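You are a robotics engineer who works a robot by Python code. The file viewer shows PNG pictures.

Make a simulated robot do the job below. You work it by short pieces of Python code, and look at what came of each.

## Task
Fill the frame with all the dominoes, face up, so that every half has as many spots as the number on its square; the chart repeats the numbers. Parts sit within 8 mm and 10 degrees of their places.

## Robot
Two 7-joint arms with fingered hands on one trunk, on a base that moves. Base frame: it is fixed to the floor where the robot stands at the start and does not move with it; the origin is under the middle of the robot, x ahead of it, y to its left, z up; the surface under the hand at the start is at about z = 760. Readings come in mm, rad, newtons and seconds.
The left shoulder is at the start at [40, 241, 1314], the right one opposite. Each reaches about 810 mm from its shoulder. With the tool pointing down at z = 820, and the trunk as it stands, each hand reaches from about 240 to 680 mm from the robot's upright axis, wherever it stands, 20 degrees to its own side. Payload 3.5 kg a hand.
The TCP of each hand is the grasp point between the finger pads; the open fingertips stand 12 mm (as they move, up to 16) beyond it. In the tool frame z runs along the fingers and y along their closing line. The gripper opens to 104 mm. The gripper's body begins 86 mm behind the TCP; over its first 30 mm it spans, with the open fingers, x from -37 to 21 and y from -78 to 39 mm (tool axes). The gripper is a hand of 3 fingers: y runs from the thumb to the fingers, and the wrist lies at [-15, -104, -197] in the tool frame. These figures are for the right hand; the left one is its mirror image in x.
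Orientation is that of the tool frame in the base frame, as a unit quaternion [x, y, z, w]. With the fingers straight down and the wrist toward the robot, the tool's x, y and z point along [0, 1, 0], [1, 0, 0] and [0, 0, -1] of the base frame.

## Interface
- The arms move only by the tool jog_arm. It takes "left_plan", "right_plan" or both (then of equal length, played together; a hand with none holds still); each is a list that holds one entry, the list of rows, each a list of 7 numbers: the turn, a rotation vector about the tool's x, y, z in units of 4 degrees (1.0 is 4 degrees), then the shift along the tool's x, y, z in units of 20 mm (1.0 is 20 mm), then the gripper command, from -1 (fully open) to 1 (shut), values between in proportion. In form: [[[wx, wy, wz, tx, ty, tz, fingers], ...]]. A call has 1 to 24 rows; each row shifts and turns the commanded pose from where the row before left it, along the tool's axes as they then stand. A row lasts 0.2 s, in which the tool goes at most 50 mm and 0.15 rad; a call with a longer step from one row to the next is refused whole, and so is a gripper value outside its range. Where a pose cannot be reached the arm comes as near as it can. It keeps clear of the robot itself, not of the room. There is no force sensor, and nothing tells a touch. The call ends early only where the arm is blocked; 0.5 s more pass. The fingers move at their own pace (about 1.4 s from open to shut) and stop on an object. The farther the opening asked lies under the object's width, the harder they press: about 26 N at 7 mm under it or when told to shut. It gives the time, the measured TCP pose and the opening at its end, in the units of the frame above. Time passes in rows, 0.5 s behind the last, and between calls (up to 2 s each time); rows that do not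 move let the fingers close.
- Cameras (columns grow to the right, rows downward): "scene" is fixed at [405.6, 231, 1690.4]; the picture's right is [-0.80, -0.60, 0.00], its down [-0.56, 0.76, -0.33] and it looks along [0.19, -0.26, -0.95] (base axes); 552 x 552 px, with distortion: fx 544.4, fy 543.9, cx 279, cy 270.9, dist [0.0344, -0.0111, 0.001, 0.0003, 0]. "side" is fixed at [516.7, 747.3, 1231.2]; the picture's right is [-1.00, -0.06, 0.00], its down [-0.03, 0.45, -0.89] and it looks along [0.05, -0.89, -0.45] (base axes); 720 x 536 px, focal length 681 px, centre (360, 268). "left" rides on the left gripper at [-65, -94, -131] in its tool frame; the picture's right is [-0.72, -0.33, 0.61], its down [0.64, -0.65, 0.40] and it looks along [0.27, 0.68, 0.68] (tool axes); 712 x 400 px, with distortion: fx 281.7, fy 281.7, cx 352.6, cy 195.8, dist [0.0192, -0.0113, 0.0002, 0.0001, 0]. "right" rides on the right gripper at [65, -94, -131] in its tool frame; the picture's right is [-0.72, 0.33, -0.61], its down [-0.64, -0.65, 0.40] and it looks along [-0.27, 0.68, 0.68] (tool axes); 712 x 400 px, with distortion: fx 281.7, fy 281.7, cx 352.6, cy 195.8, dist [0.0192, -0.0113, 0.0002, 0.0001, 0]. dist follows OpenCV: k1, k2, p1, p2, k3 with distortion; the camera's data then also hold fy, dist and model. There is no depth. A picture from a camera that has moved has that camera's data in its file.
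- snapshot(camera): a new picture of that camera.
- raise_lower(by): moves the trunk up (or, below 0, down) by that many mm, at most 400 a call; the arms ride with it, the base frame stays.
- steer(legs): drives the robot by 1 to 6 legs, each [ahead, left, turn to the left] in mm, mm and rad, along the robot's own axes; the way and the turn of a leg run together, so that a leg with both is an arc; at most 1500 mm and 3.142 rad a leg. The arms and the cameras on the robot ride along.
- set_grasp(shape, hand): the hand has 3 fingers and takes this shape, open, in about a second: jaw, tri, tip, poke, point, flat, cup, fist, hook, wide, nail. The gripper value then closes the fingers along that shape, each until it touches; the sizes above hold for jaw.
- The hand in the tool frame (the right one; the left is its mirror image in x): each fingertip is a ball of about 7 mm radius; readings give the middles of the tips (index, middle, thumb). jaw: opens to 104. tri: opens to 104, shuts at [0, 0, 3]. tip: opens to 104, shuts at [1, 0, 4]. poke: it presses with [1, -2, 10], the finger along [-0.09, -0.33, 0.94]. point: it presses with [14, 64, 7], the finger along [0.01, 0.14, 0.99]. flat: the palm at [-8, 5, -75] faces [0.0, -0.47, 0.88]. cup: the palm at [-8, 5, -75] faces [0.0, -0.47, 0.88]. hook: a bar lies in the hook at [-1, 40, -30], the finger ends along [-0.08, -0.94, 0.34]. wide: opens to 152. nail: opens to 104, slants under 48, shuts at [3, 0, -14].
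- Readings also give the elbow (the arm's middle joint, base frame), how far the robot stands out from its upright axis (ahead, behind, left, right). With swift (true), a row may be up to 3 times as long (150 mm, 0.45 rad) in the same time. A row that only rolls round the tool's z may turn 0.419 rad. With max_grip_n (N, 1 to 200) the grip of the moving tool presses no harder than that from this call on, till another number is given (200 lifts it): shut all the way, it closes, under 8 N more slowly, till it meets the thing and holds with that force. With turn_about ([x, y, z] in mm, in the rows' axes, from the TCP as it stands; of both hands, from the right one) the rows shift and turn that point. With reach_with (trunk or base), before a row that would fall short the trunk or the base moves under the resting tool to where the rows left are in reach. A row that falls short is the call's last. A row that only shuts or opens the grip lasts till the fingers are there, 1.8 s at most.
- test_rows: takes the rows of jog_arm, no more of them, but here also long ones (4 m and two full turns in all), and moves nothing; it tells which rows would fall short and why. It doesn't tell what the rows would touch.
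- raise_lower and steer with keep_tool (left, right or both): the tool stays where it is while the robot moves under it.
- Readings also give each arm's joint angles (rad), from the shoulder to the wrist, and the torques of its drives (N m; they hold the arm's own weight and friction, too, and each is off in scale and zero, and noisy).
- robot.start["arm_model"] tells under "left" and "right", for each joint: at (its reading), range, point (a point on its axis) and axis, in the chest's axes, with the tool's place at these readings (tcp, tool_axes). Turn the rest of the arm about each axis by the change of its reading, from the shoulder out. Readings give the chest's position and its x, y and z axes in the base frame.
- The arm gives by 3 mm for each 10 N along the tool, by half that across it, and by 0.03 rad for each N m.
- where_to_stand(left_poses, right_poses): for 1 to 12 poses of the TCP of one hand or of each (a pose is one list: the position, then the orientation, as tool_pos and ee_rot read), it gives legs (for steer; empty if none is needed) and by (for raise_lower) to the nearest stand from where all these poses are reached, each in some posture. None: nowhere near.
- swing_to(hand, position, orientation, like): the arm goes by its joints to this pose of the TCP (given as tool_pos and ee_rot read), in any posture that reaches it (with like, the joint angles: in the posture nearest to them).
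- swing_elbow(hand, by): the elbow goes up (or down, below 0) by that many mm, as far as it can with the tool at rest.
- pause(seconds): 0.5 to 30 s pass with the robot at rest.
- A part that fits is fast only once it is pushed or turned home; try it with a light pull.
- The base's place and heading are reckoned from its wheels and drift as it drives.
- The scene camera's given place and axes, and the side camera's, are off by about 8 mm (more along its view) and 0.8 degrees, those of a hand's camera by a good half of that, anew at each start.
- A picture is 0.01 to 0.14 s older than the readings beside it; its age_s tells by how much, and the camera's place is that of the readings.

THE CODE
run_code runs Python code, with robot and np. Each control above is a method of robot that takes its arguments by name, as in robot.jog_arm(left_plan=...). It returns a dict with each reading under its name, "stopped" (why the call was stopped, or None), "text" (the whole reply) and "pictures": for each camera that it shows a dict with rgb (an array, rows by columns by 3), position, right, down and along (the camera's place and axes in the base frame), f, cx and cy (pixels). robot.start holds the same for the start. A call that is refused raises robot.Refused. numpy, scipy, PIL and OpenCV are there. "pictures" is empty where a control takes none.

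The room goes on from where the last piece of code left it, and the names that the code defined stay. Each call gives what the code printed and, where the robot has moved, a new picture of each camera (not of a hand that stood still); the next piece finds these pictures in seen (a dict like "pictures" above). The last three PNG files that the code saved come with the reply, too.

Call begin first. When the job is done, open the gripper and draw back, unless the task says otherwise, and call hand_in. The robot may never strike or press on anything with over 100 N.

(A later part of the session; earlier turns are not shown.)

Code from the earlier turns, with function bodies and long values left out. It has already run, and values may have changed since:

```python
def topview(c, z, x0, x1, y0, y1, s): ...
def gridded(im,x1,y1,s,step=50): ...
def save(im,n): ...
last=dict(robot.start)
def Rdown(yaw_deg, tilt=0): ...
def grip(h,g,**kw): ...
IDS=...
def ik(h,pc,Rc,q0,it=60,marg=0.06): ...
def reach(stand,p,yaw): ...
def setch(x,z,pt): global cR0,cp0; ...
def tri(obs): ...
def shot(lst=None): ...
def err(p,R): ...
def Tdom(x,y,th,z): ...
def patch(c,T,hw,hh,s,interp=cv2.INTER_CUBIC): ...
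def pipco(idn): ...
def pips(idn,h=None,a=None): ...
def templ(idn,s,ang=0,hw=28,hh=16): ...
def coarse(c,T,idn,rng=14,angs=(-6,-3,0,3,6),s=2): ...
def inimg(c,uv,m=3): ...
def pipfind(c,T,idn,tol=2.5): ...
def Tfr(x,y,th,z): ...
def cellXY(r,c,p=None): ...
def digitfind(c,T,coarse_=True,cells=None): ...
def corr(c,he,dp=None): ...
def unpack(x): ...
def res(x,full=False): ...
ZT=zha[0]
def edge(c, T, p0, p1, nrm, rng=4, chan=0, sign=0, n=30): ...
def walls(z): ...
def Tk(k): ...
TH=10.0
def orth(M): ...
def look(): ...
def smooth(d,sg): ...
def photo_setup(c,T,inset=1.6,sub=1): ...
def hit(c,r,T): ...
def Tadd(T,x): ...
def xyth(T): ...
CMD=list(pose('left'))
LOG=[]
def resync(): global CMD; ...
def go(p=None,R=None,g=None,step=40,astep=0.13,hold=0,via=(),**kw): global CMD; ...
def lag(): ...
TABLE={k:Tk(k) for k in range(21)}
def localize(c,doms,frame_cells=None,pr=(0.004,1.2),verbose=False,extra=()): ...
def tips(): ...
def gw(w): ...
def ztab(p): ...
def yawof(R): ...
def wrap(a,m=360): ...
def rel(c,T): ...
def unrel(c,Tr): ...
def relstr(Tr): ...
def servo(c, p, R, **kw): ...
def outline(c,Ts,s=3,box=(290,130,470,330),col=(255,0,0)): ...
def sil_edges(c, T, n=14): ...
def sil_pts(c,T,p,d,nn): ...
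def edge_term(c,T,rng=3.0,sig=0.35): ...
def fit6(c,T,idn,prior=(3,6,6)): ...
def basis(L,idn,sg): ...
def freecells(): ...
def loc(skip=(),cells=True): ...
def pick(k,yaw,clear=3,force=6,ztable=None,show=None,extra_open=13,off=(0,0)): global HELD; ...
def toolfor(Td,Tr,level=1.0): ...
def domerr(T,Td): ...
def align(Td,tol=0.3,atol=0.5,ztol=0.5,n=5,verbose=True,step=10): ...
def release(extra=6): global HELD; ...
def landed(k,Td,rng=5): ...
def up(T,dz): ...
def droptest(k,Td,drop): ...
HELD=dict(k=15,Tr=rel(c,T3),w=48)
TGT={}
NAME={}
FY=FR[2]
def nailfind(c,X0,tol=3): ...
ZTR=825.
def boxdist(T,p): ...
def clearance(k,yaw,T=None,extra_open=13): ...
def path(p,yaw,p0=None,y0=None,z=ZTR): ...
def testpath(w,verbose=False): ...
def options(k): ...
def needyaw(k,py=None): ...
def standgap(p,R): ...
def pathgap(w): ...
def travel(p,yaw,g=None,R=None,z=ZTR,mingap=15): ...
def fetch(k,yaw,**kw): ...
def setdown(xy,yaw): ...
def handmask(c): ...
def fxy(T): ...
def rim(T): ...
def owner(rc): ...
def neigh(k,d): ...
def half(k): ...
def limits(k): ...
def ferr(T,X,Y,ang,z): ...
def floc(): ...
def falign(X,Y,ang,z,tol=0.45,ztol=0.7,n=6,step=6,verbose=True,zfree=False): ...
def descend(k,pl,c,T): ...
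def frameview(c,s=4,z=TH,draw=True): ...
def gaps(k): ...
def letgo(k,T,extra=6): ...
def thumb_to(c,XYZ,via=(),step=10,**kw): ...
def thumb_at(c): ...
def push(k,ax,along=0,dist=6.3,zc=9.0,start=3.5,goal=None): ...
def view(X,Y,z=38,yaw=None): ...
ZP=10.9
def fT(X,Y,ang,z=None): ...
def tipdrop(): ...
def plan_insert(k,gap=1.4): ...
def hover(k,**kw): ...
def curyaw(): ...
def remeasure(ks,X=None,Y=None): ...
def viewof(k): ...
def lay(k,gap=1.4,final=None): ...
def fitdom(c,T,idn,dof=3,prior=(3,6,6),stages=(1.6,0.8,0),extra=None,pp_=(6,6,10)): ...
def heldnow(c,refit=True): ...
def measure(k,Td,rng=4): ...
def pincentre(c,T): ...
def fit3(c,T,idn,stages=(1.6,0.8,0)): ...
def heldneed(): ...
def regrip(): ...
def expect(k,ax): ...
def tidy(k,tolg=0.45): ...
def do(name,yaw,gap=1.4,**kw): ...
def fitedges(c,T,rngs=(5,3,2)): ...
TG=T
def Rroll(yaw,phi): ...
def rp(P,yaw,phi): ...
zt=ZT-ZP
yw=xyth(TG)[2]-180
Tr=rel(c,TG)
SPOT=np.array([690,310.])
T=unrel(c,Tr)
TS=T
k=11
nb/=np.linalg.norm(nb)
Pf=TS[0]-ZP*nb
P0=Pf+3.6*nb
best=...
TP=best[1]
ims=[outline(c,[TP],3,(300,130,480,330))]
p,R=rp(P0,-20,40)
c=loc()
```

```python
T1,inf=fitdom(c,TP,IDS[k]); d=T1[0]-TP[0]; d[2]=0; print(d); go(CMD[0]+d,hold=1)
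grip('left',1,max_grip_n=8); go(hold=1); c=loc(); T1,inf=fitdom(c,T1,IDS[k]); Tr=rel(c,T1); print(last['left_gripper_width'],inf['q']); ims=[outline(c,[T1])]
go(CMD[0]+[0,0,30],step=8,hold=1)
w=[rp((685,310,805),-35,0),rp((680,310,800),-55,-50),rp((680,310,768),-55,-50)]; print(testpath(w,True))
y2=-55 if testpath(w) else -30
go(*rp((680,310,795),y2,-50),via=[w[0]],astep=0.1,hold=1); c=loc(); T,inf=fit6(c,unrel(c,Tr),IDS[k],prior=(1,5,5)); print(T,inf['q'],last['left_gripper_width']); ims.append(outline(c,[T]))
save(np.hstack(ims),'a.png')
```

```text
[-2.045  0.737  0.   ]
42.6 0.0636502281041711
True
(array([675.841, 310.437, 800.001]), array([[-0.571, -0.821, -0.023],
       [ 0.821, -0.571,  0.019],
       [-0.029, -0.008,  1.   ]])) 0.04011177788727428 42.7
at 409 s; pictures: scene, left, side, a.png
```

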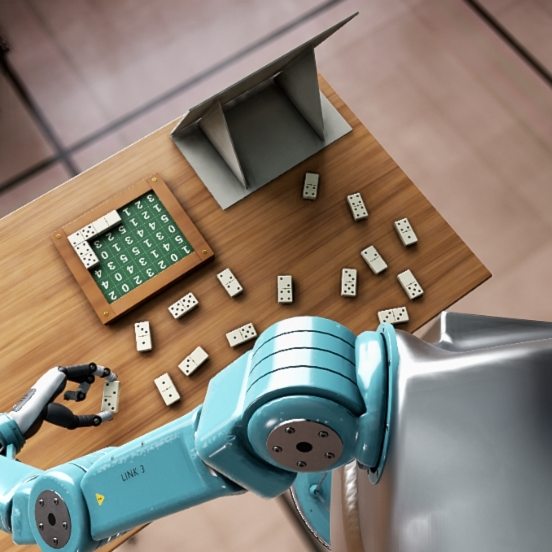

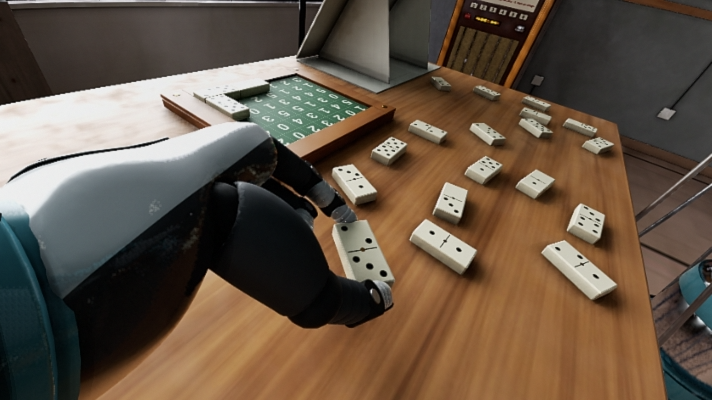

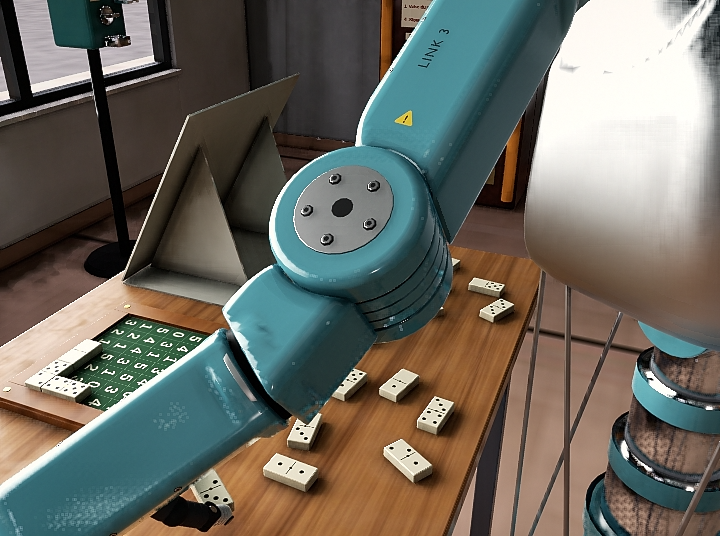

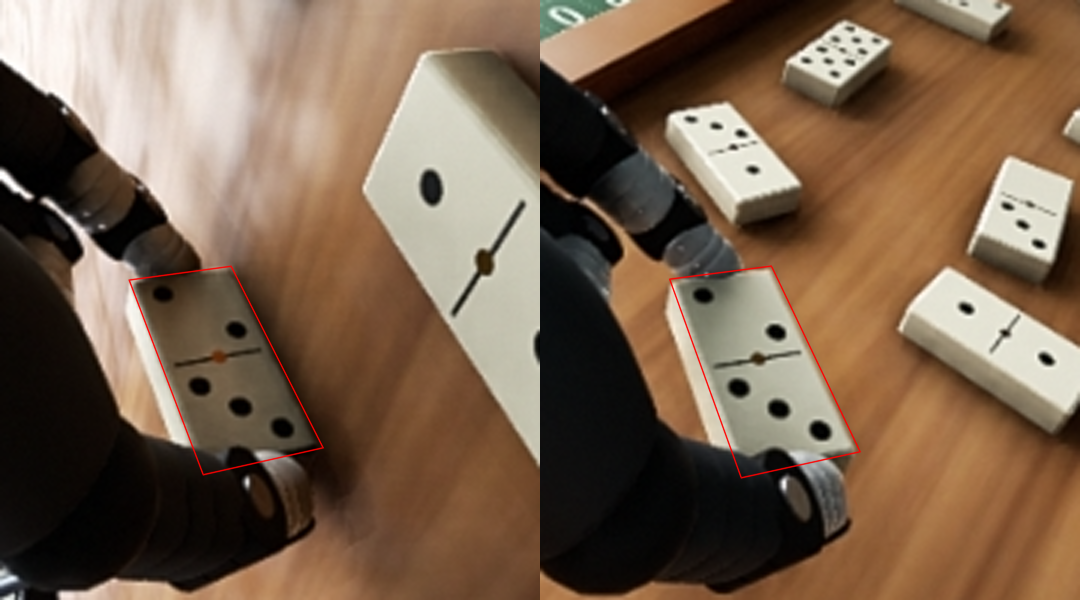

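```python
Tr=rel(c,T); go(CMD[0]-[0,0,T[0][2]-(ZT+6)],step=8,hold=1); c=loc(); T=unrel(c,Tr)
go(CMD[0]-[0,0,T[0][2]-(ZT+1.2)],step=2.5,hold=1); c=loc(); T=unrel(c,Tr); print(T[0]); grip('left',gw(62)); go(hold=1)
go(CMD[0]+[0,0,35],step=8); go((690,300,825),Rdown(-20),astep=0.1,hold=1)
c,T1,inf=landed(k,Tdom(*xyth(T),ZT+0.1),5); TABLE[k]=T1; print(xyth(T1),inf['q'],needyaw(k),c['n'])
def pick(k,yaw,clear=1.4,force=5,extra_open=13):
    global HELD
    T=TABLE[k]; ends=abs(wrap(yaw-xyth(T)[2],180))<45; w=48 if ends else 24; tilt=1 if ends else 2
    zt=T[0][2]-TH
    c=loc(skip=(k,))
    if c['n']<6: c=loc()
    sc,T1=coarse(c,T,IDS[k],rng=4,angs=(-3,0,3)); T1,inf=fitdom(c,T1,IDS[k])
    if inf['q']>0.08 or np.linalg.norm(T1[0]-T[0])>4 or inf['co'][4]>-0.25: print('pick: odd fit',k,sc,inf,T1[0]-T[0]); raise RuntimeError
    yaw=yaw+wrap(xyth(T1)[2]-yaw,90); R=Rdown(yaw,tilt); TABLE[k]=T=T1
    pg=np.r_[T[0][:2],zt+10.6+clear]-Rdown(yaw).apply([0,-1.5,0])
    servo(c,pg+[0,0,3],R,step=10,hold=1); c=loc(); servo(c,pg,R,hold=1)
    for att in range(3):
        for it in range(3):
            c=loc(); e=c['tp']-pg
            if (-0.9<e[2]<0.5 and np.hypot(*e[:2])<1.0) or it==2: break
            servo(c,c['tp']-0.8*e,R,hold=1)
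        grip('left',1,max_grip_n=force); go(hold=1); T_=TABLE.pop(k)
        c=loc(); T2,inf=fit3(c,T,IDS[k]); Tr0=rel(c,T2)
        if Tr0[0][2]<3.1 and inf['q']<0.11: break
        print('  pinch too high',relstr(Tr0),inf['q']); grip('left',gw(w+extra_open)); go(hold=1); TABLE[k]=T=T2; pg[2]-=0.5; servo(c,pg,R,hold=1)
    else: raise RuntimeError('no good pinch')
    go(CMD[0]+[0,0,24],step=8,hold=1)
    c=loc(); T3,inf=fit6(c,unrel(c,Tr0),IDS[k],prior=(0.5,3,3)); Tr=rel(c,T3)
    print(f'pick {k} e',e.round(1),'w',last['left_gripper_width'],'| on table',relstr(Tr0),'| lifted',relstr(Tr),'q',round(inf['q'],3),round(inf.get('erms',9),2))
    HELD=dict(k=k,Tr=Tr,w=w,c=c)
    if inf['q']>0.1 or last['left_gripper_width']<w-8 or abs(domerr(Tr,Tr0)[3:]).max()>4: raise RuntimeError('pick looks wrong')
    return c
def fetch(k,yaw,**kw):
    T=TABLE[k]; w=48 if abs(wrap(yaw-xyth(T)[2],180))<45 else 24
    assert clearance(k,yaw)>4, 'neighbour too near'
    travel(np.r_[T[0][:2],T[0][2]+20],yaw,g=gw(w+13))
    return pick(k,yaw,**kw)
def checkheld(c):
    k=HELD['k']; T,inf=fit6(c,unrel(c,HELD['Tr']),IDS[k],prior=(0.5,3,3)); Tr=rel(c,T); d=domerr(Tr,HELD['Tr'])
    if inf['q']>0.1 or abs(d[:3]).max()>1.5 or abs(d[3:]).max()>4 or inf['co'][4]>-0.25 or last['left_gripper_width']<HELD['w']-8:
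        print(d,inf,last['left_gripper_width']); raise RuntimeError('moved in hand')
    return d
def setdown(xy,yaw):
    k=HELD['k']; Tr=HELD['Tr']; zt=ztab(xy)
    Td=Tdom(*xy,xyth((np.zeros(3),Rdown(yaw).as_matrix()@Tr[1]))[2],zt+TH); p,R=toolfor(up(Td,0.9),Tr)
    travel(p+[0,0,16],yaw,R=R); c=loc(); checkheld(c); servo(c,p,R,step=6,hold=1); release(8); go(CMD[0]+[0,0,20],step=10,hold=1)
    c,T1,inf=landed(k,Td,6); print('set down',k,xyth(T1).round(1),'q',round(inf['q'],3),'n',c['n'])
    if abs(domerr(T1,Td)).max()>4 or inf['co'][4]>-0.25: raise RuntimeError('set-down looks wrong')
    TABLE[k]=T1; return c
def tipdrop():
    Tr=HELD['Tr']; return float(-(tips()[0]*[1,1,0.5]+[0,0,0.5*4.6]-Tr[0])@Tr[1][:,2]+6.8)
c=fetch(k,needyaw(k)); print(tipdrop(),tips()[[0,2]].ravel())
```

```text
time: 410.6
left_tool_pos: [679.6, 311.6, 775.3]
left_ee_rot: [0.865, 0.273, -0.4, 0.13]
left_gripper_width: 40.7
left_shape: tip
left_fingertips: [[0.5, 27.9, 3.6], [9.3, -2.0, -58.8], [0.0, -29.7, 2.9]]
left_joint angles: [-0.33, 0.803, 0.754, 0.227, 1.869, -1.773, -1.428]
left_joint torques: [-1.84, 11.15, 0.6, 0.93, 0.25, -0.66, 0.03]
left_elbow: [588.8, 341.3, 1060.3]
left hand out of reach, approached as far as the arm can: row 2 (row 2: the arm is stretched; short by 4.0 mm and 0.0 rad)
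right_tool_pos: [16.4, -373.8, 950.2]
right_ee_rot: [0.967, 0.256, 0.0, 0.0]
right_gripper_width: 103.7
right_shape: jaw
right_fingertips: [[6.1, 58.6, 3.1], [-10.7, 59.7, 4.0], [0.2, -59.1, 1.5]]
right_joint angles: [-0.503, 0.841, 0.517, 2.45, 0.784, -1.281, 0.389]
right_joint torques: [1.29, 7.16, 3.37, 2.72, -0.3, 0.64, 0.08]
right_elbow: [-245.2, -108.1, 1076.9]
left joints allow a turn about the tool's z of: [0.0, 0.0]
trunk travel left (down, up): [-343.0, 411.0]
robot x, y, heading: [183.4, 100.2, -1.051]
stands out: [407.0, 240.0, 748.0, 550.0]
chest position: [198.6, 70.0, 1249.1]
chest axes: [[0.4921, -0.8653, -0.0951], [0.8693, 0.4944, 0.0], [0.0471, -0.0827, 0.9955]]
Traceback (most recent call last):
  File "code50", line 3, in <module>
    go(CMD[0]-[0,0,T[0][2]-(ZT+1.2)],step=2.5,hold=1); c=loc(); T=unrel(c,Tr); print(T[0]); grip('left',gw(62)); go(hold=1)
    ~~^^^^^^^^^^^^^^^^^^^^^^^^^^^^^^^^^^^^^^^^^^^^^^^
  File "code21", line 15, in go
    print(r['text']); resync(); raise RuntimeError('move fell short')
                                ^^^^^^^^^^^^^^^^^^^^^^^^^^^^^^^^^^^^^
RuntimeError: move fell short
at 411 s; pictures: scene, left, side
```

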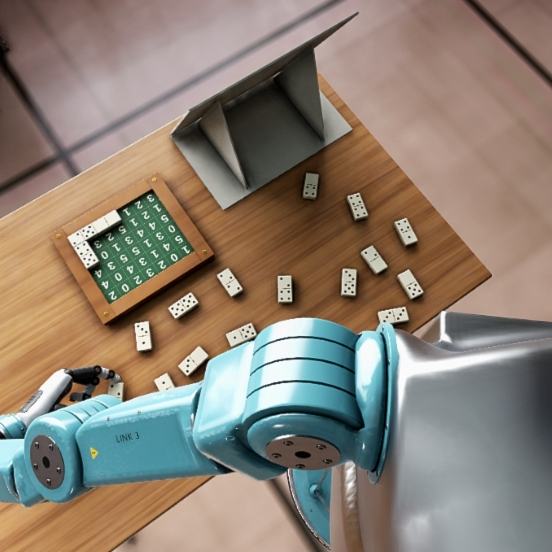

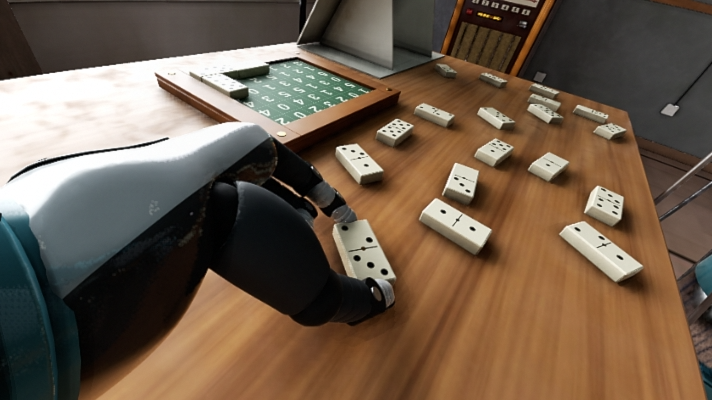

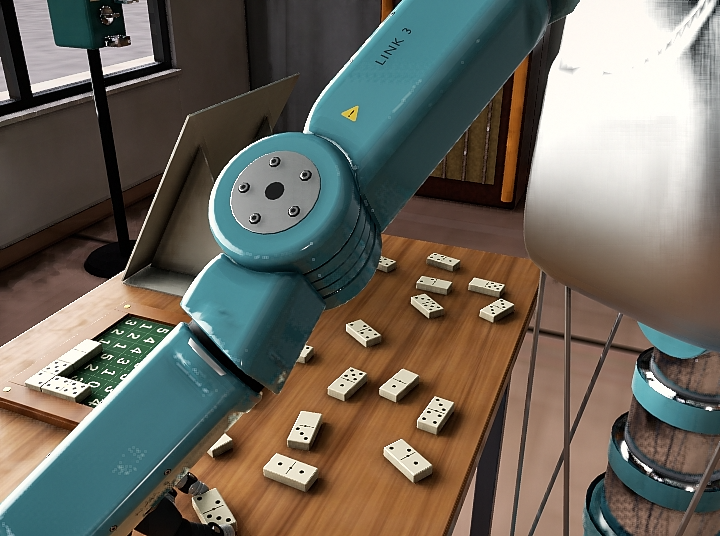

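```python
go(CMD[0]+[-4,-15,4],step=8,hold=1); c=loc(); T,inf=fit6(c,unrel(c,Tr),IDS[k],prior=(1,5,5)); print(T[0],inf['q']); Tr=rel(c,T)
go(CMD[0]-[0,0,T[0][2]-(ZT+1.2)],step=2.5,hold=1); c=loc(); T=unrel(c,Tr); print(T[0]); grip('left',gw(62)); go(hold=1)
go(CMD[0]+[0,0,35],step=8); go((680,290,825),Rdown(-20),astep=0.1,hold=1)
c,T1,inf=landed(k,Tdom(*xyth(T),ZT+0.1),5); TABLE[k]=T1; print(xyth(T1),inf['q'],needyaw(k),c['n'])
def pick(k,yaw,clear=1.4,force=5,extra_open=13):
    global HELD
    T=TABLE[k]; ends=abs(wrap(yaw-xyth(T)[2],180))<45; w=48 if ends else 24; tilt=1 if ends else 2
    zt=T[0][2]-TH
    c=loc(skip=(k,))
    if c['n']<6: c=loc()
    sc,T1=coarse(c,T,IDS[k],rng=4,angs=(-3,0,3)); T1,inf=fitdom(c,T1,IDS[k])
    if inf['q']>0.08 or np.linalg.norm(T1[0]-T[0])>4 or inf['co'][4]>-0.25: print('pick: odd fit',k,sc,inf,T1[0]-T[0]); raise RuntimeError
    yaw=yaw+wrap(xyth(T1)[2]-yaw,90); R=Rdown(yaw,tilt); TABLE[k]=T=T1
    pg=np.r_[T[0][:2],zt+10.6+clear]-Rdown(yaw).apply([0,-1.5,0])
    servo(c,pg+[0,0,3],R,step=10,hold=1); c=loc(); servo(c,pg,R,hold=1)
    for att in range(3):
        for it in range(3):
            c=loc(); e=c['tp']-pg
            if (-0.9<e[2]<0.5 and np.hypot(*e[:2])<1.0) or it==2: break
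            servo(c,c['tp']-0.8*e,R,hold=1)
        grip('left',1,max_grip_n=force); go(hold=1); T_=TABLE.pop(k)
        c=loc(); T2,inf=fit3(c,T,IDS[k]); Tr0=rel(c,T2)
        if Tr0[0][2]<3.1 and inf['q']<0.11: break
        print('  pinch too high',relstr(Tr0),inf['q']); grip('left',gw(w+extra_open)); go(hold=1); TABLE[k]=T=T2; pg[2]-=0.5; servo(c,pg,R,hold=1)
    else: raise RuntimeError('no good pinch')
    go(CMD[0]+[0,0,24],step=8,hold=1)
    c=loc(); T3,inf=fit6(c,unrel(c,Tr0),IDS[k],prior=(0.5,3,3)); Tr=rel(c,T3)
    print(f'pick {k} e',e.round(1),'w',last['left_gripper_width'],'| on table',relstr(Tr0),'| lifted',relstr(Tr),'q',round(inf['q'],3),round(inf.get('erms',9),2))
    HELD=dict(k=k,Tr=Tr,w=w,c=c)
    if inf['q']>0.1 or last['left_gripper_width']<w-8 or abs(domerr(Tr,Tr0)[3:]).max()>4: raise RuntimeError('pick looks wrong')
    return c
def fetch(k,yaw,**kw):
    T=TABLE[k]; w=48 if abs(wrap(yaw-xyth(T)[2],180))<45 else 24
    assert clearance(k,yaw)>4, 'neighbour too near'
    travel(np.r_[T[0][:2],T[0][2]+20],yaw,g=gw(w+13))
    return pick(k,yaw,**kw)
def checkheld(c):
    k=HELD['k']; T,inf=fit6(c,unrel(c,HELD['Tr']),IDS[k],prior=(0.5,3,3)); Tr=rel(c,T); d=domerr(Tr,HELD['Tr'])
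    if inf['q']>0.1 or abs(d[:3]).max()>1.5 or abs(d[3:]).max()>4 or inf['co'][4]>-0.25 or last['left_gripper_width']<HELD['w']-8:
        print(d,inf,last['left_gripper_width']); raise RuntimeError('moved in hand')
    return d
def setdown(xy,yaw):
    k=HELD['k']; Tr=HELD['Tr']; zt=ztab(xy)
    Td=Tdom(*xy,xyth((np.zeros(3),Rdown(yaw).as_matrix()@Tr[1]))[2],zt+TH); p,R=toolfor(up(Td,0.9),Tr)
    travel(p+[0,0,16],yaw,R=R); c=loc(); checkheld(c); servo(c,p,R,step=6,hold=1); release(8); go(CMD[0]+[0,0,20],step=10,hold=1)
    c,T1,inf=landed(k,Td,6); print('set down',k,xyth(T1).round(1),'q',round(inf['q'],3),'n',c['n'])
    if abs(domerr(T1,Td)).max()>4 or inf['co'][4]>-0.25: raise RuntimeError('set-down looks wrong')
    TABLE[k]=T1; return c
def tipdrop():
    Tr=HELD['Tr']; return float(-(tips()[0]*[1,1,0.5]+[0,0,0.5*4.6]-Tr[0])@Tr[1][:,2]+6.8)
c=fetch(k,needyaw(k)); print(tipdrop(),tips()[[0,2]].ravel())
```

```text
[671.871 294.752 780.222] 0.040574163091773134
[672.009 294.364 772.832]
[672.263 294.593 124.934] 0.030742650165900363 34.93392266811287 32
pick 11 e [-0.2  0.2 -0.1] w 20.1 | on table pos [-0.3  -0.84  2.  ] yaw -0.1 tilt 0.0,-2.2 | lifted pos [-0.23 -0.68  2.2 ] yaw -0.2 tilt 0.1,-1.7 q 0.062 0.33
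8.577962102834032 [ -1.5  17.2   4.4   0.6 -18.7   2.8]
at 427 s; pictures: scene, left, side
```

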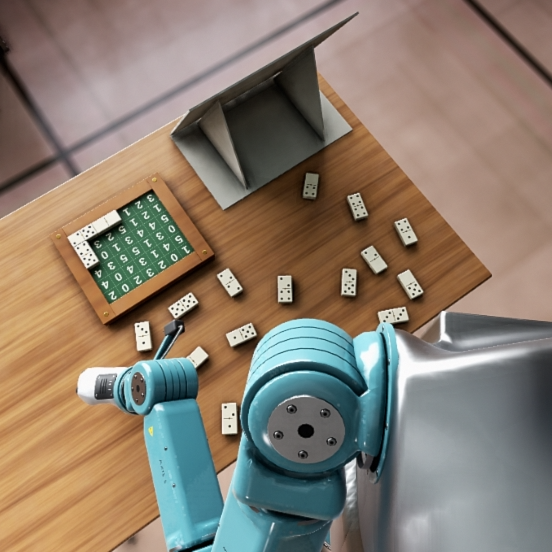

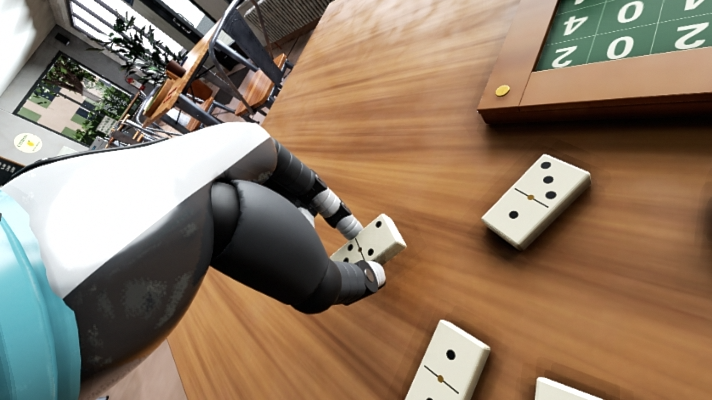

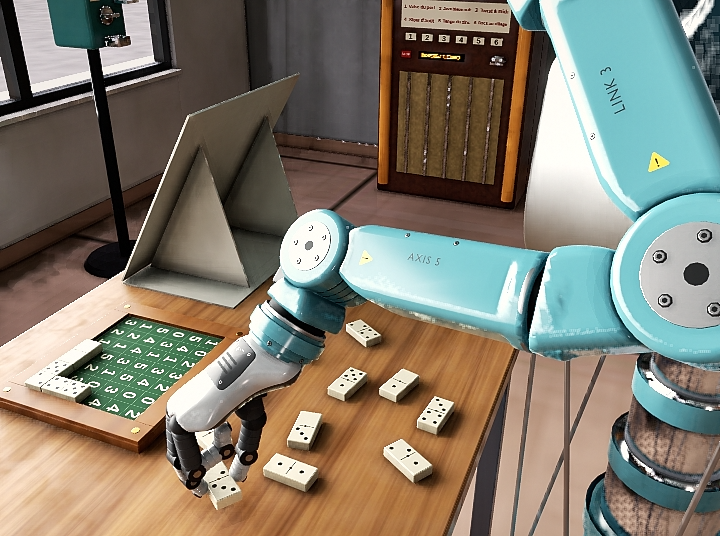

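```python
def lay(k,gap=1.5):
    if CMD[0][1]<20 or CMD[0][0]<520: travel((630,130,ZTR),np.clip(curyaw(),-70,-10))
    pl,c,T=hover(k,gap=gap); checkheld(c); c,T,e=descend(k,pl,c,T)
    gx=pl['gx']+e[0]; gy=pl['gy']-e[1]
    if e[2]>1.6 or abs(e[4:]).max()>3.5 or min(gx,gy)<0.7 or pl['sx']-gx<1.0 or pl['sy']-gy<1.0 or max(gx,gy)>2.8:
        c,T,e=falign(pl['X0']+pl['gx'],pl['Y0']-pl['gy'],pl['ang'],pl['ztop'],tol=0.75,ztol=1.4,n=4)
        if e[2]>2 or abs(e[4:]).max()>4: raise RuntimeError('not going in')
    return letgo(k,T)
def finish(k,gap=1.5):
    c=lay(k,gap)
    if not c['flat']: save(frameview(c),'a.png'); raise RuntimeError('not flat?')
    tidy(k); c=floc(); save(frameview(c),'a.png'); return c
c=finish(k)
```

```text
G {'X0': -38.45, 'Y0': 37.88, 'gx': 1.5, 'gy': 1.5, 'sx': 99.0, 'sy': 99.0, 'ztop': 19.48, 'ang': 180.0, 'under': 10.9}
   in hand pos [-0.57 -1.12  1.65] yaw -0.5 tilt 0.2,-2.6 q 0.075 frame offset [-1.7  0.3  0.1]
    [ 1.04  1.31  5.4  -0.58 -0.18  0.26] 26 0.11
    [-0.56 -0.15 -0.25 -0.51  0.2  -0.03] 22 0.1
    [-0.43 -0.25  0.52  0.2  -0.31  0.03] 21 0.07
   down [ 0.46 -0.44  0.73  0.25 -0.36  0.  ] shift in hand [ 0.05 -0.2  -0.01]
  landed G {'left': 2.25, 'far': 2.12, 'ang': -3.2, 'X': -36.2, 'Y': 35.8} q 0.025 cov 0.96 6dof dz,tilt [0.3 0.1 0.3] n 29 0.08
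  push G Y start err [0.5 0.6 0.8] end err [-0.4 -0.1 -0.2]
  push G X start err [-0.2  0.3 -0.4] end err [ 0.2  1.1 -0.5]
   {'G': (-0.38, 0.48, -0.07, -38.8, 37.9), 'B': (-0.04, -0.16, -0.04, -14.7, 62.5), 'A': (-0.05, -0.11, 0.1, -62.7, 62.4)} n 21 0.13 [-1.5  0.3 -0.7]
at 446 s; pictures: scene, left, side, a.png
```

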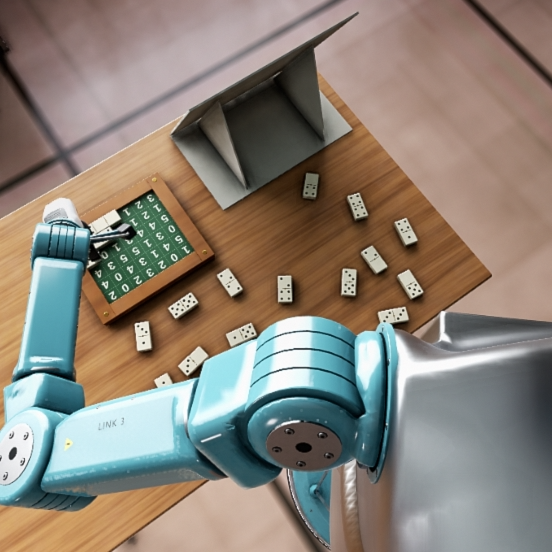

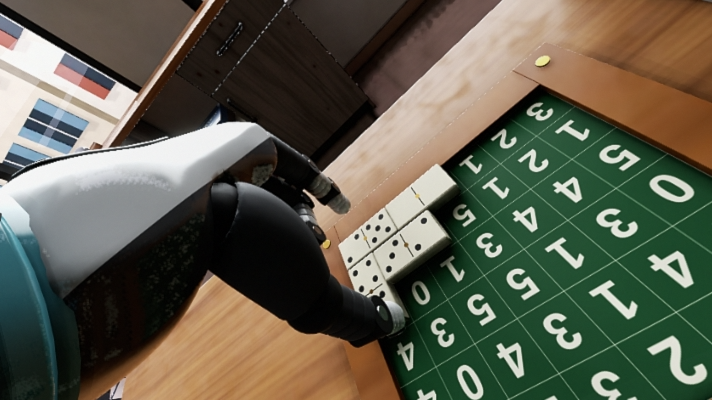

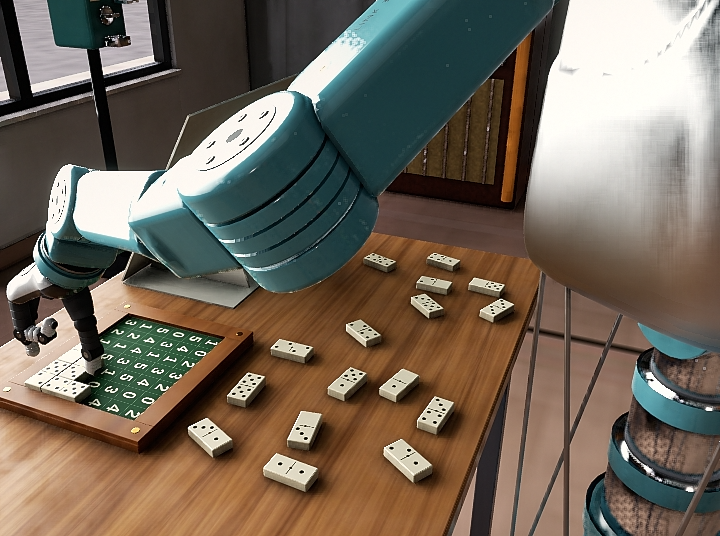

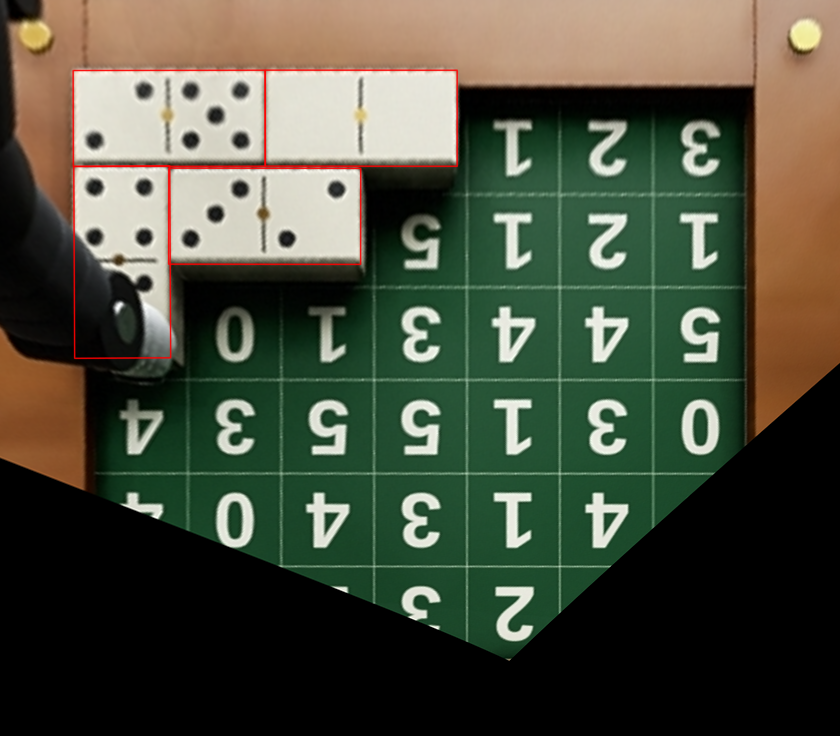

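```python
def do(name,yaw,gap=1.5,**kw):
    k=NAME[name]; T=TABLE[k]
    if T[0][1]<20 or T[0][0]<520: travel((620,110,ZTR),np.clip(yaw,-110,-30))
    y=yaw+wrap(xyth(T)[2]-yaw,90); fetch(k,y,**kw); regrip(); return finish(k,gap)
c=do('I',-123.6)
```

```text
pick 9 e [ 0.2 -0.1 -0.2] w 41.8 | on table pos [-0.26 -1.53  1.68] yaw -90.5 tilt -0.2,-1.0 | lifted pos [-0.78 -2.2   0.78] yaw -90.3 tilt -0.1,-2.2 q 0.033 0.15
set down 9 [700.4 301.5   4.9] q 0.02 n 12
pick 9 e [ 0.3 -0.7  0.3] w 16.0 | on table pos [ 0.09 -2.14  2.14] yaw -1.4 tilt 0.0,-2.2 | lifted pos [ 0.2  -2.06  2.2 ] yaw -1.5 tilt 0.2,-2.8 q 0.046 0.08
I {'X0': -38.33, 'Y0': 13.91, 'gx': 1.5, 'gy': 1.5, 'sx': 99.0, 'sy': 99.0, 'ztop': 19.17, 'ang': 180.0, 'under': 10.9}
   in hand pos [-1.11 -3.41  0.58] yaw -0.5 tilt 1.2,-1.1 q 0.059 frame offset [ 1.  -0.2 -0.3]
Traceback (most recent call last):
  File "code53", line 5, in do
    y=yaw+wrap(xyth(T)[2]-yaw,90); fetch(k,y,**kw); regrip(); return finish(k,gap)
                                                                     ~~~~~~^^^^^^^
  File "code52", line 11, in finish
    c=lay(k,gap)
  File "code52", line 4, in lay
    pl,c,T=hover(k,gap=gap); checkheld(c); c,T,e=descend(k,pl,c,T)
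           ~~~~~^^^^^^^^^^^
  File "code36", line 30, in hover
    if np.linalg.norm(Tr[0]-HELD['Tr'][0])>1.5: raise RuntimeError('moved in hand')
                                                ^^^^^^^^^^^^^^^^^^^^^^^^^^^^^^^^^^^
RuntimeError: moved in hand
at 477 s; pictures: scene, left, side
```

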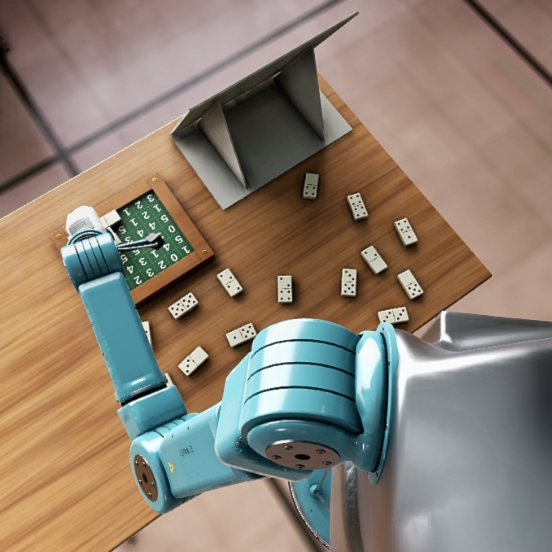

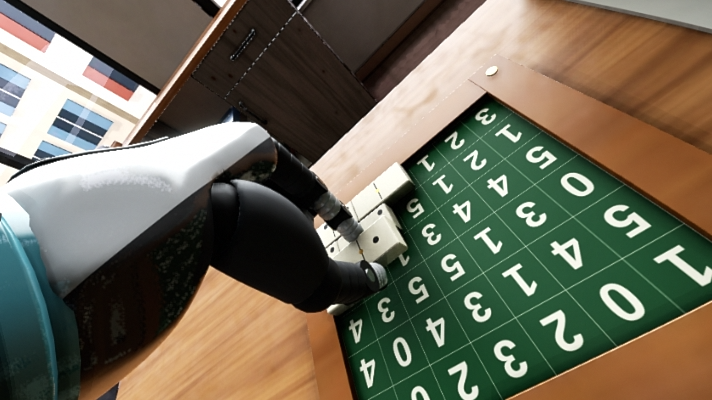

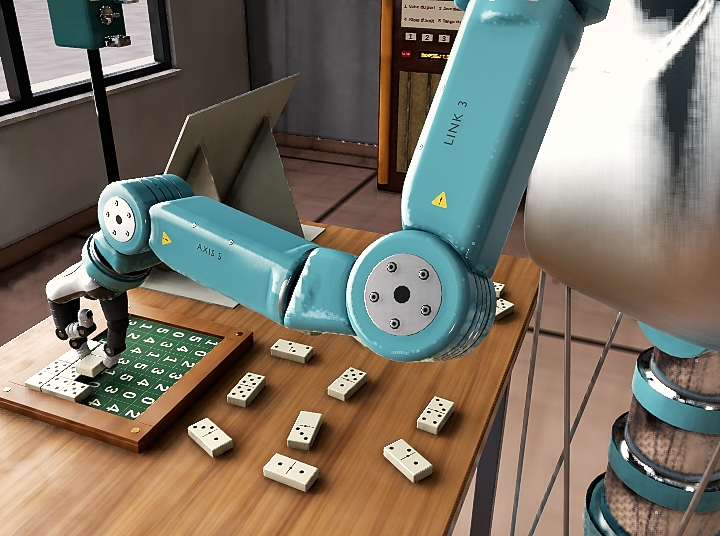

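```python
k=NAME['I']; c=floc(); T,inf=heldnow(c); print(relstr(rel(c,T)),inf['q'],last['left_gripper_width'],tips()[[0,2]].ravel())
save(np.hstack([outline(HELD['c'],[unrel(HELD['c'],HELD['Tr'])],4),outline(c,[unrel(c,HELD['Tr'])],4)]),'a.png')
def checkheld(c):
    k=HELD['k']; T3,i3=heldnow(c); d3=domerr(rel(c,T3),HELD['Tr'])
    T,inf=fit6(c,unrel(c,HELD['Tr']),IDS[k],prior=(0.2,2,2)); d=domerr(rel(c,T),HELD['Tr'])
    if i3 is None or abs(d3).max()>1.5 or abs(d[3:]).max()>5 or inf['co'][4]>-0.25 or last['left_gripper_width']<HELD['w']-10:
        print(d3,d,inf,last['left_gripper_width']); raise RuntimeError('moved in hand')
    return d3,d
def hover(k,**kw):
    pl=plan_insert(k,**kw)
    if IDS[k][0]==IDS[k][1]:
        y=yawof(toolfor(fT(0,0,pl['ang']),HELD['Tr'])[1])
        if abs(wrap(y-FY))>100: TGT[k]['ang']=pl['ang']=wrap(pl['ang']+180); TGT[k]['cells']=TGT[k]['cells'][::-1]
    print(TGT[k]['name'],{a:round(float(b),2) for a,b in pl.items()})
    zh=2*ZP+2.2; X=pl['X0']+pl['gx']; Y=pl['Y0']-pl['gy']
    p,R=toolfor(fT(X,Y,pl['ang'],zh+5),HELD['Tr']); assert abs(wrap(yawof(R)-FY))<10
    travel(p,yawof(R),R=R,mingap=10)
    c=floc(); d3,d=checkheld(c); print('   in hand',d3[[0,1,5]].round(1),d.round(1),'frame offset',c['dp'][3:].round(1))
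    c,T,e=falign(X,Y,pl['ang'],zh,tol=0.55,ztol=1.2); return pl,c,T
import inspect
_pick=pick
def pick(k,yaw,**kw):
    # keep the height found while the piece still lay on the table
    global fit6
    f6=fit6
    def f(c,T,idn,prior=None): return f6(c,T,idn,prior=(0.1,1,1))
    fit6=f
    try: return _pick(k,yaw,**kw)
    finally: fit6=f6
print(checkheld(c))
```

```text
pos [-0.37 -2.24  2.18] yaw 0.2 tilt 0.2,-2.8 0.06126686963424649 16.0 [  0.   14.7   4.4  -1.1 -18.7   2.5]
[-0.57   0.169 -0.    -0.     0.     1.675] [-0.938  0.768  0.673 -1.732  0.756  1.415] {'q': 0.05620797004093143, 'cov': np.float64(0.6021515653844389), 'x': array([-0.145,  0.228, -0.135,  0.292, -0.099,  0.256]), 'sd': array([0.082, 0.148, 0.301, 0.17 , 0.545, 0.323]), 'co': array([ 0.804,  0.056,  0.03 ,  0.065, -0.734,  0.496,  0.039,  0.094,  0.172]), 'n': 1198, 'erms': 0.3292617552453871, 'ne': 23} 16.0
Traceback (most recent call last):
  File "code54", line 31, in <module>
    print(checkheld(c))
          ~~~~~~~~~^^^
  File "code54", line 8, in checkheld
    print(d3,d,inf,last['left_gripper_width']); raise RuntimeError('moved in hand')
                                                ^^^^^^^^^^^^^^^^^^^^^^^^^^^^^^^^^^^
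RuntimeError: moved in hand
at 477 s; pictures: a.png
```

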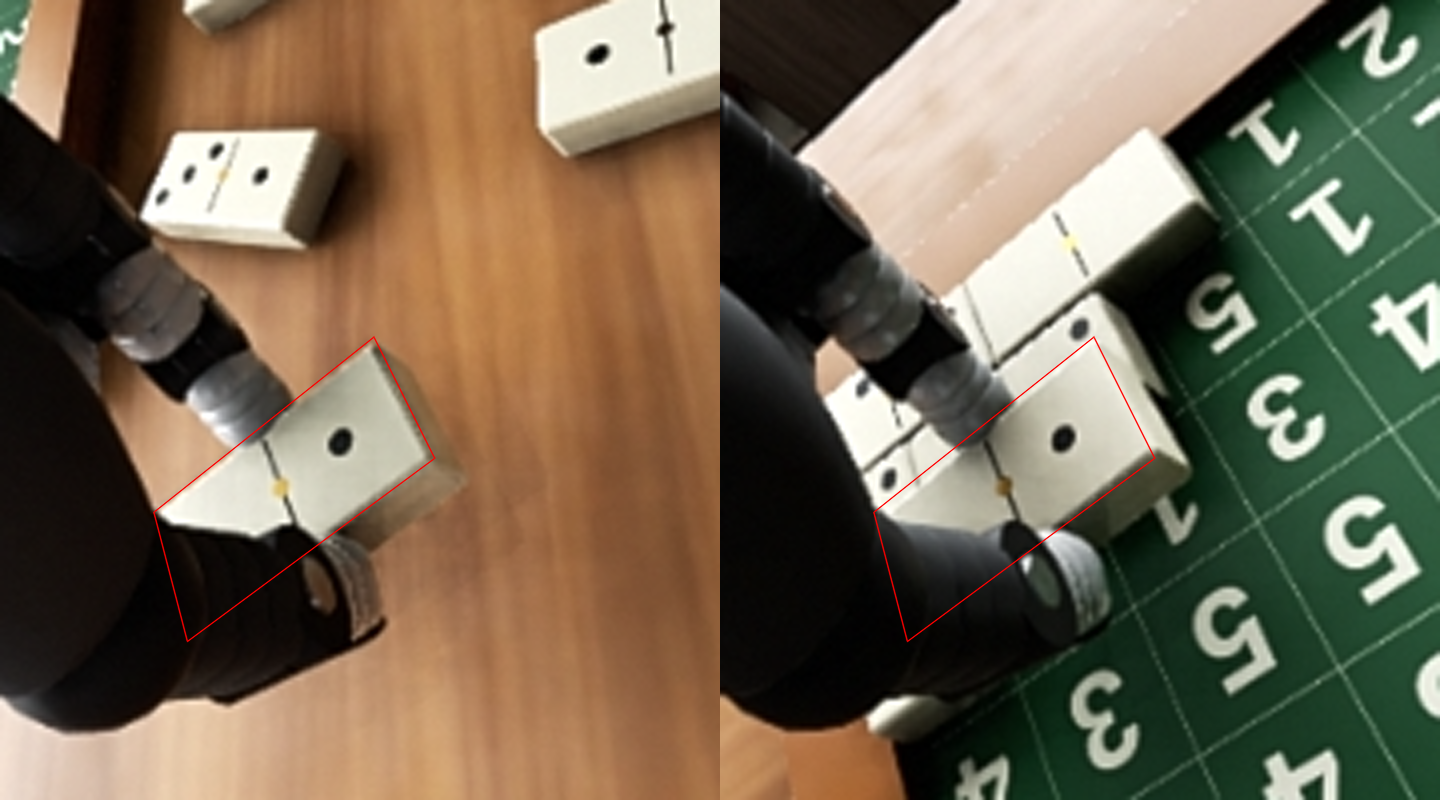

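```python
def checkheld(c):
    k=HELD['k']; T3,i3=heldnow(c); d3=domerr(rel(c,T3),HELD['Tr'])
    T,inf=fit6(c,unrel(c,HELD['Tr']),IDS[k],prior=(0.2,2,2)); d=domerr(rel(c,T),HELD['Tr'])
    if i3 is None or abs(d3[:2]).max()>1.6 or abs(d3[5])>3 or abs(d[3:]).max()>5 or inf['co'][4]>-0.25 or last['left_gripper_width']<HELD['w']-10:
        print(d3,d,inf,last['left_gripper_width']); raise RuntimeError('moved in hand')
    HELD['Tr']=rel(c,T3)
    return d3,d
checkheld(c); c=finish(k)
c=do('H',-59.3)
```

```text
I {'X0': -38.33, 'Y0': 13.91, 'gx': 1.5, 'gy': 1.5, 'sx': 99.0, 'sy': 99.0, 'ztop': 19.17, 'ang': 180.0, 'under': 10.9}
   in hand [0.2 0.3 0.3] [-0.   0.6  0.4 -0.4  0.5 -0.2] frame offset [-0.2 -1.1 -1.2]
    [ 0.27 -0.58  4.85  0.36 -0.37  0.31] 27 0.09
    [-0.08 -0.34 -0.03 -0.38  0.07  0.04] 26 0.1
   down [-0.12  0.41  1.18 -0.29  0.06 -0.11] shift in hand [-0.02 -0.17 -0.01]
  landed I {'left': 0.62, 'far': 2.08, 'ang': -2.23, 'X': -37.7, 'Y': 11.8} q 0.02 cov 0.97 6dof dz,tilt [-0.2  0.2  0.7] n 41 0.15
  push I Y start err [-0.1  0.7  0.6] end err [-0.7 -1.2  0.2]
  push I X start err [-0.6 -0.7  0.5] end err [ 1.4 -1.   0. ]
   {'I': (-0.44, 0.05, -0.02, -38.8, 14.4), 'G': (-0.03, -0.05, -0.06, -38.5, 38.5)} n 36 0.16 [-0.7 -0.2 -0.6]
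pick 7 e [-0.1  0.  -0.3] w 43.3 | on table pos [ 0.49 -1.43  1.52] yaw 90.4 tilt 0.0,-1.2 | lifted pos [ 0.36 -1.36  1.6 ] yaw 89.9 tilt 0.4,-1.0 q 0.044 0.09
set down 7 [699.5 300.2  40.8] q 0.027 n 18
pick 7 e [ 0.4  0.7 -0.3] w 41.5 | on table pos [ 0.22 -1.63  2.27] yaw -90.1 tilt -0.1,-0.8 | lifted pos [ 0.19 -1.77  2.38] yaw -90.4 tilt 0.0,0.2 q 0.048 0.52
H {'X0': -2.47, 'Y0': 26.44, 'gx': 1.5, 'gy': 1.5, 'sx': 99.0, 'sy': 99.0, 'ztop': 19.71, 'ang': 90.0, 'under': 10.9}
held fit poor 0.2540884842191955
[ 0.  0. -0. -0. -0. -0.] [ -6.309 -18.695   4.634 -10.665   1.617 -53.615] {'q': 0.768051840784612, 'cov': np.float64(0.6494728011067623), 'x': array([-0.546, -2.11 , -0.32 ,  1.945, -2.818, -0.755]), 'sd': array([0.021, 0.114, 0.134, 0.119, 0.194, 0.16 ]), 'co': array([ 0.864,  0.717, -0.637,  0.886, -0.684,  0.26 , -0.568,  0.512, -0.311]), 'n': 1373, 'erms': 0.9187512825617525, 'ne': 18} 0.1
Traceback (most recent call last):
  File "code52", line 11, in finish
    c=lay(k,gap)
  File "code52", line 4, in lay
    pl,c,T=hover(k,gap=gap); checkheld(c); c,T,e=descend(k,pl,c,T)
           ~~~~~^^^^^^^^^^^
  File "code54", line 19, in hover
    c=floc(); d3,d=checkheld(c); print('   in hand',d3[[0,1,5]].round(1),d.round(1),'frame offset',c['dp'][3:].round(1))
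                   ~~~~~~~~~^^^
  File "code55", line 6, in checkheld
    print(d3,d,inf,last['left_gripper_width']); raise RuntimeError('moved in hand')
                                                ^^^^^^^^^^^^^^^^^^^^^^^^^^^^^^^^^^^
RuntimeError: moved in hand
at 528 s; pictures: scene, left, side, a.png
```

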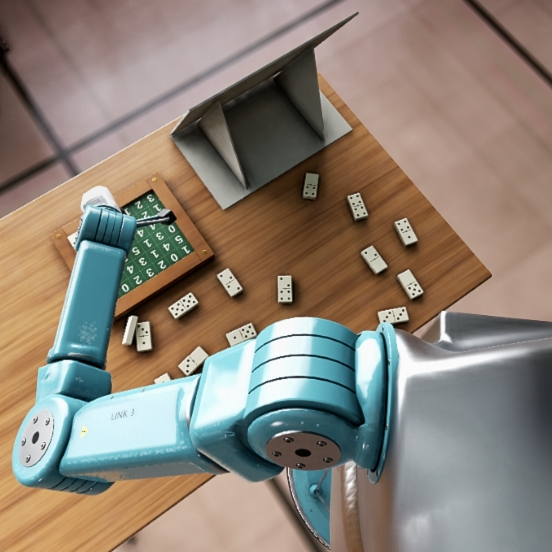

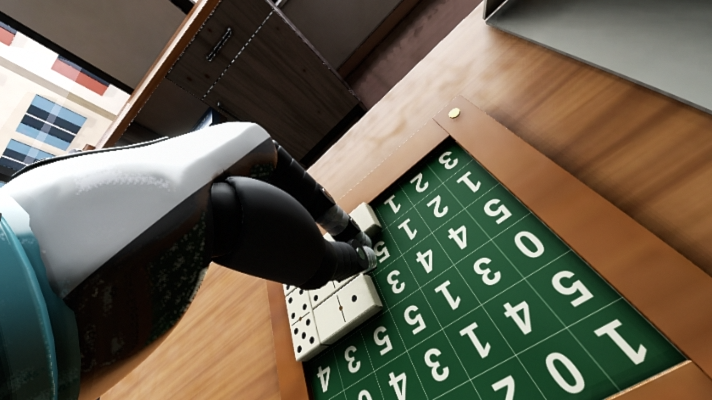

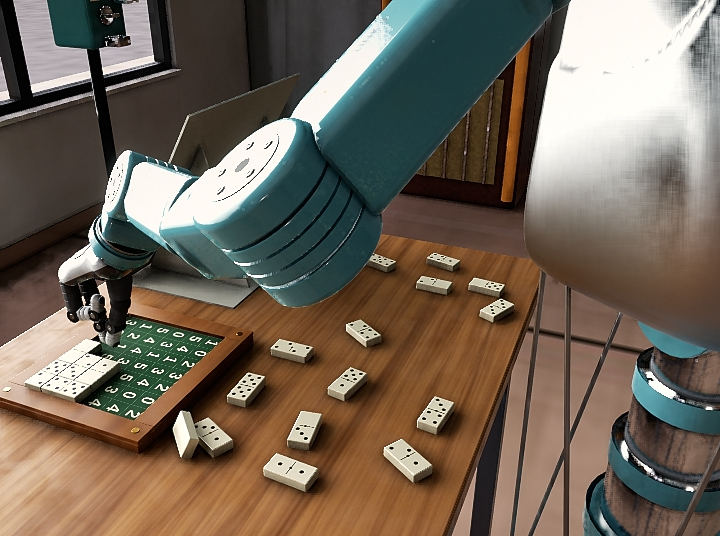

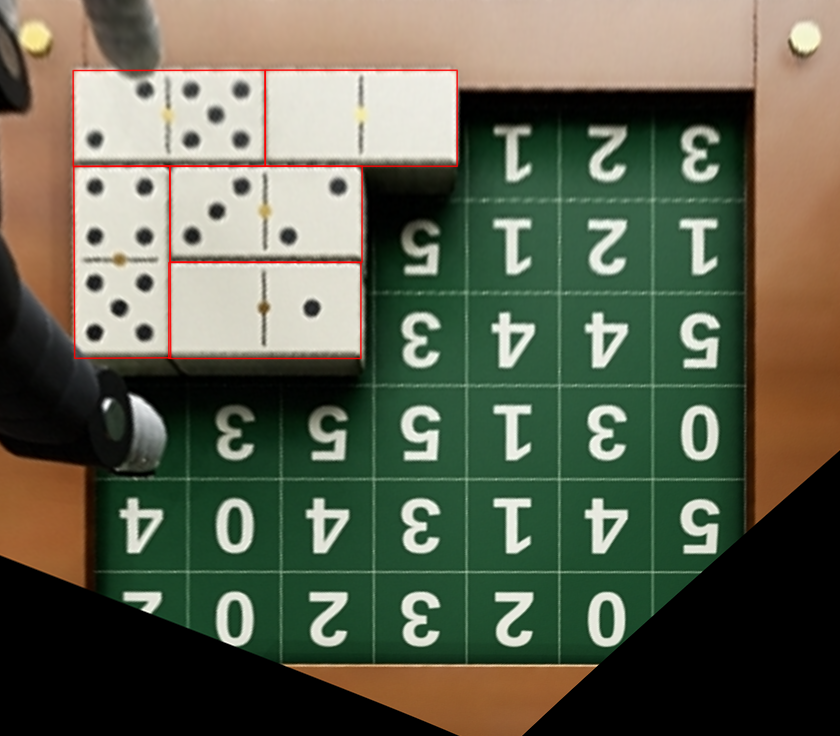

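```python
print(last['left_elbow'],last['left_joint angles'],last['time'])
for p,R,pm,Rm in LOG[-4:]: print(p.round(1),round(yawof(R),1),(pm-p).round(1))
cH=HELD['c']; TrH=HELD['Tr']; HELD=None; kE=NAME['E']; kH=NAME['H']
TE_old=TABLE.pop(kE)
travel((760,280,830),-20,g=gw(90)); c1=loc(); print(last['left_elbow'])
travel((740,290,830),-80); c2=loc(); print(last['left_elbow'])
travel((740,250,830),30); c3=loc(); print(last['left_elbow'])
ims=[gridded(topview(c,771.6,660,780,160,280,4),780,280,4,20) for c in(c1,c2,c3)]
save(np.hstack(ims),'a.png'); save(outline(cH,[unrel(cH,TrH)],5),'b.png')
```

```text
[593.1, 345.7, 1072.4] [-0.389, 0.881, 0.274, 1.705, 0.452, -0.904, 0.853] 527.5
[699.9 301.3 773.2] 41.0 [ 1.6 -0.2 -0.3]
[699.9 301.3 773.2] 41.0 [ 1.6 -0.3  0.2]
[699.9 301.3 797.2] 41.0 [ 1.8 -1.2 -0.6]
[852.2  83.  804. ] -19.3 [ 1.7 -1.   0.2]
[429.8, 444.4, 1113.4]
[469.3, 425.9, 1090.4]
[387.7, 300.4, 974.0]
at 538 s; pictures: scene, left, side, a.png, b.png
```

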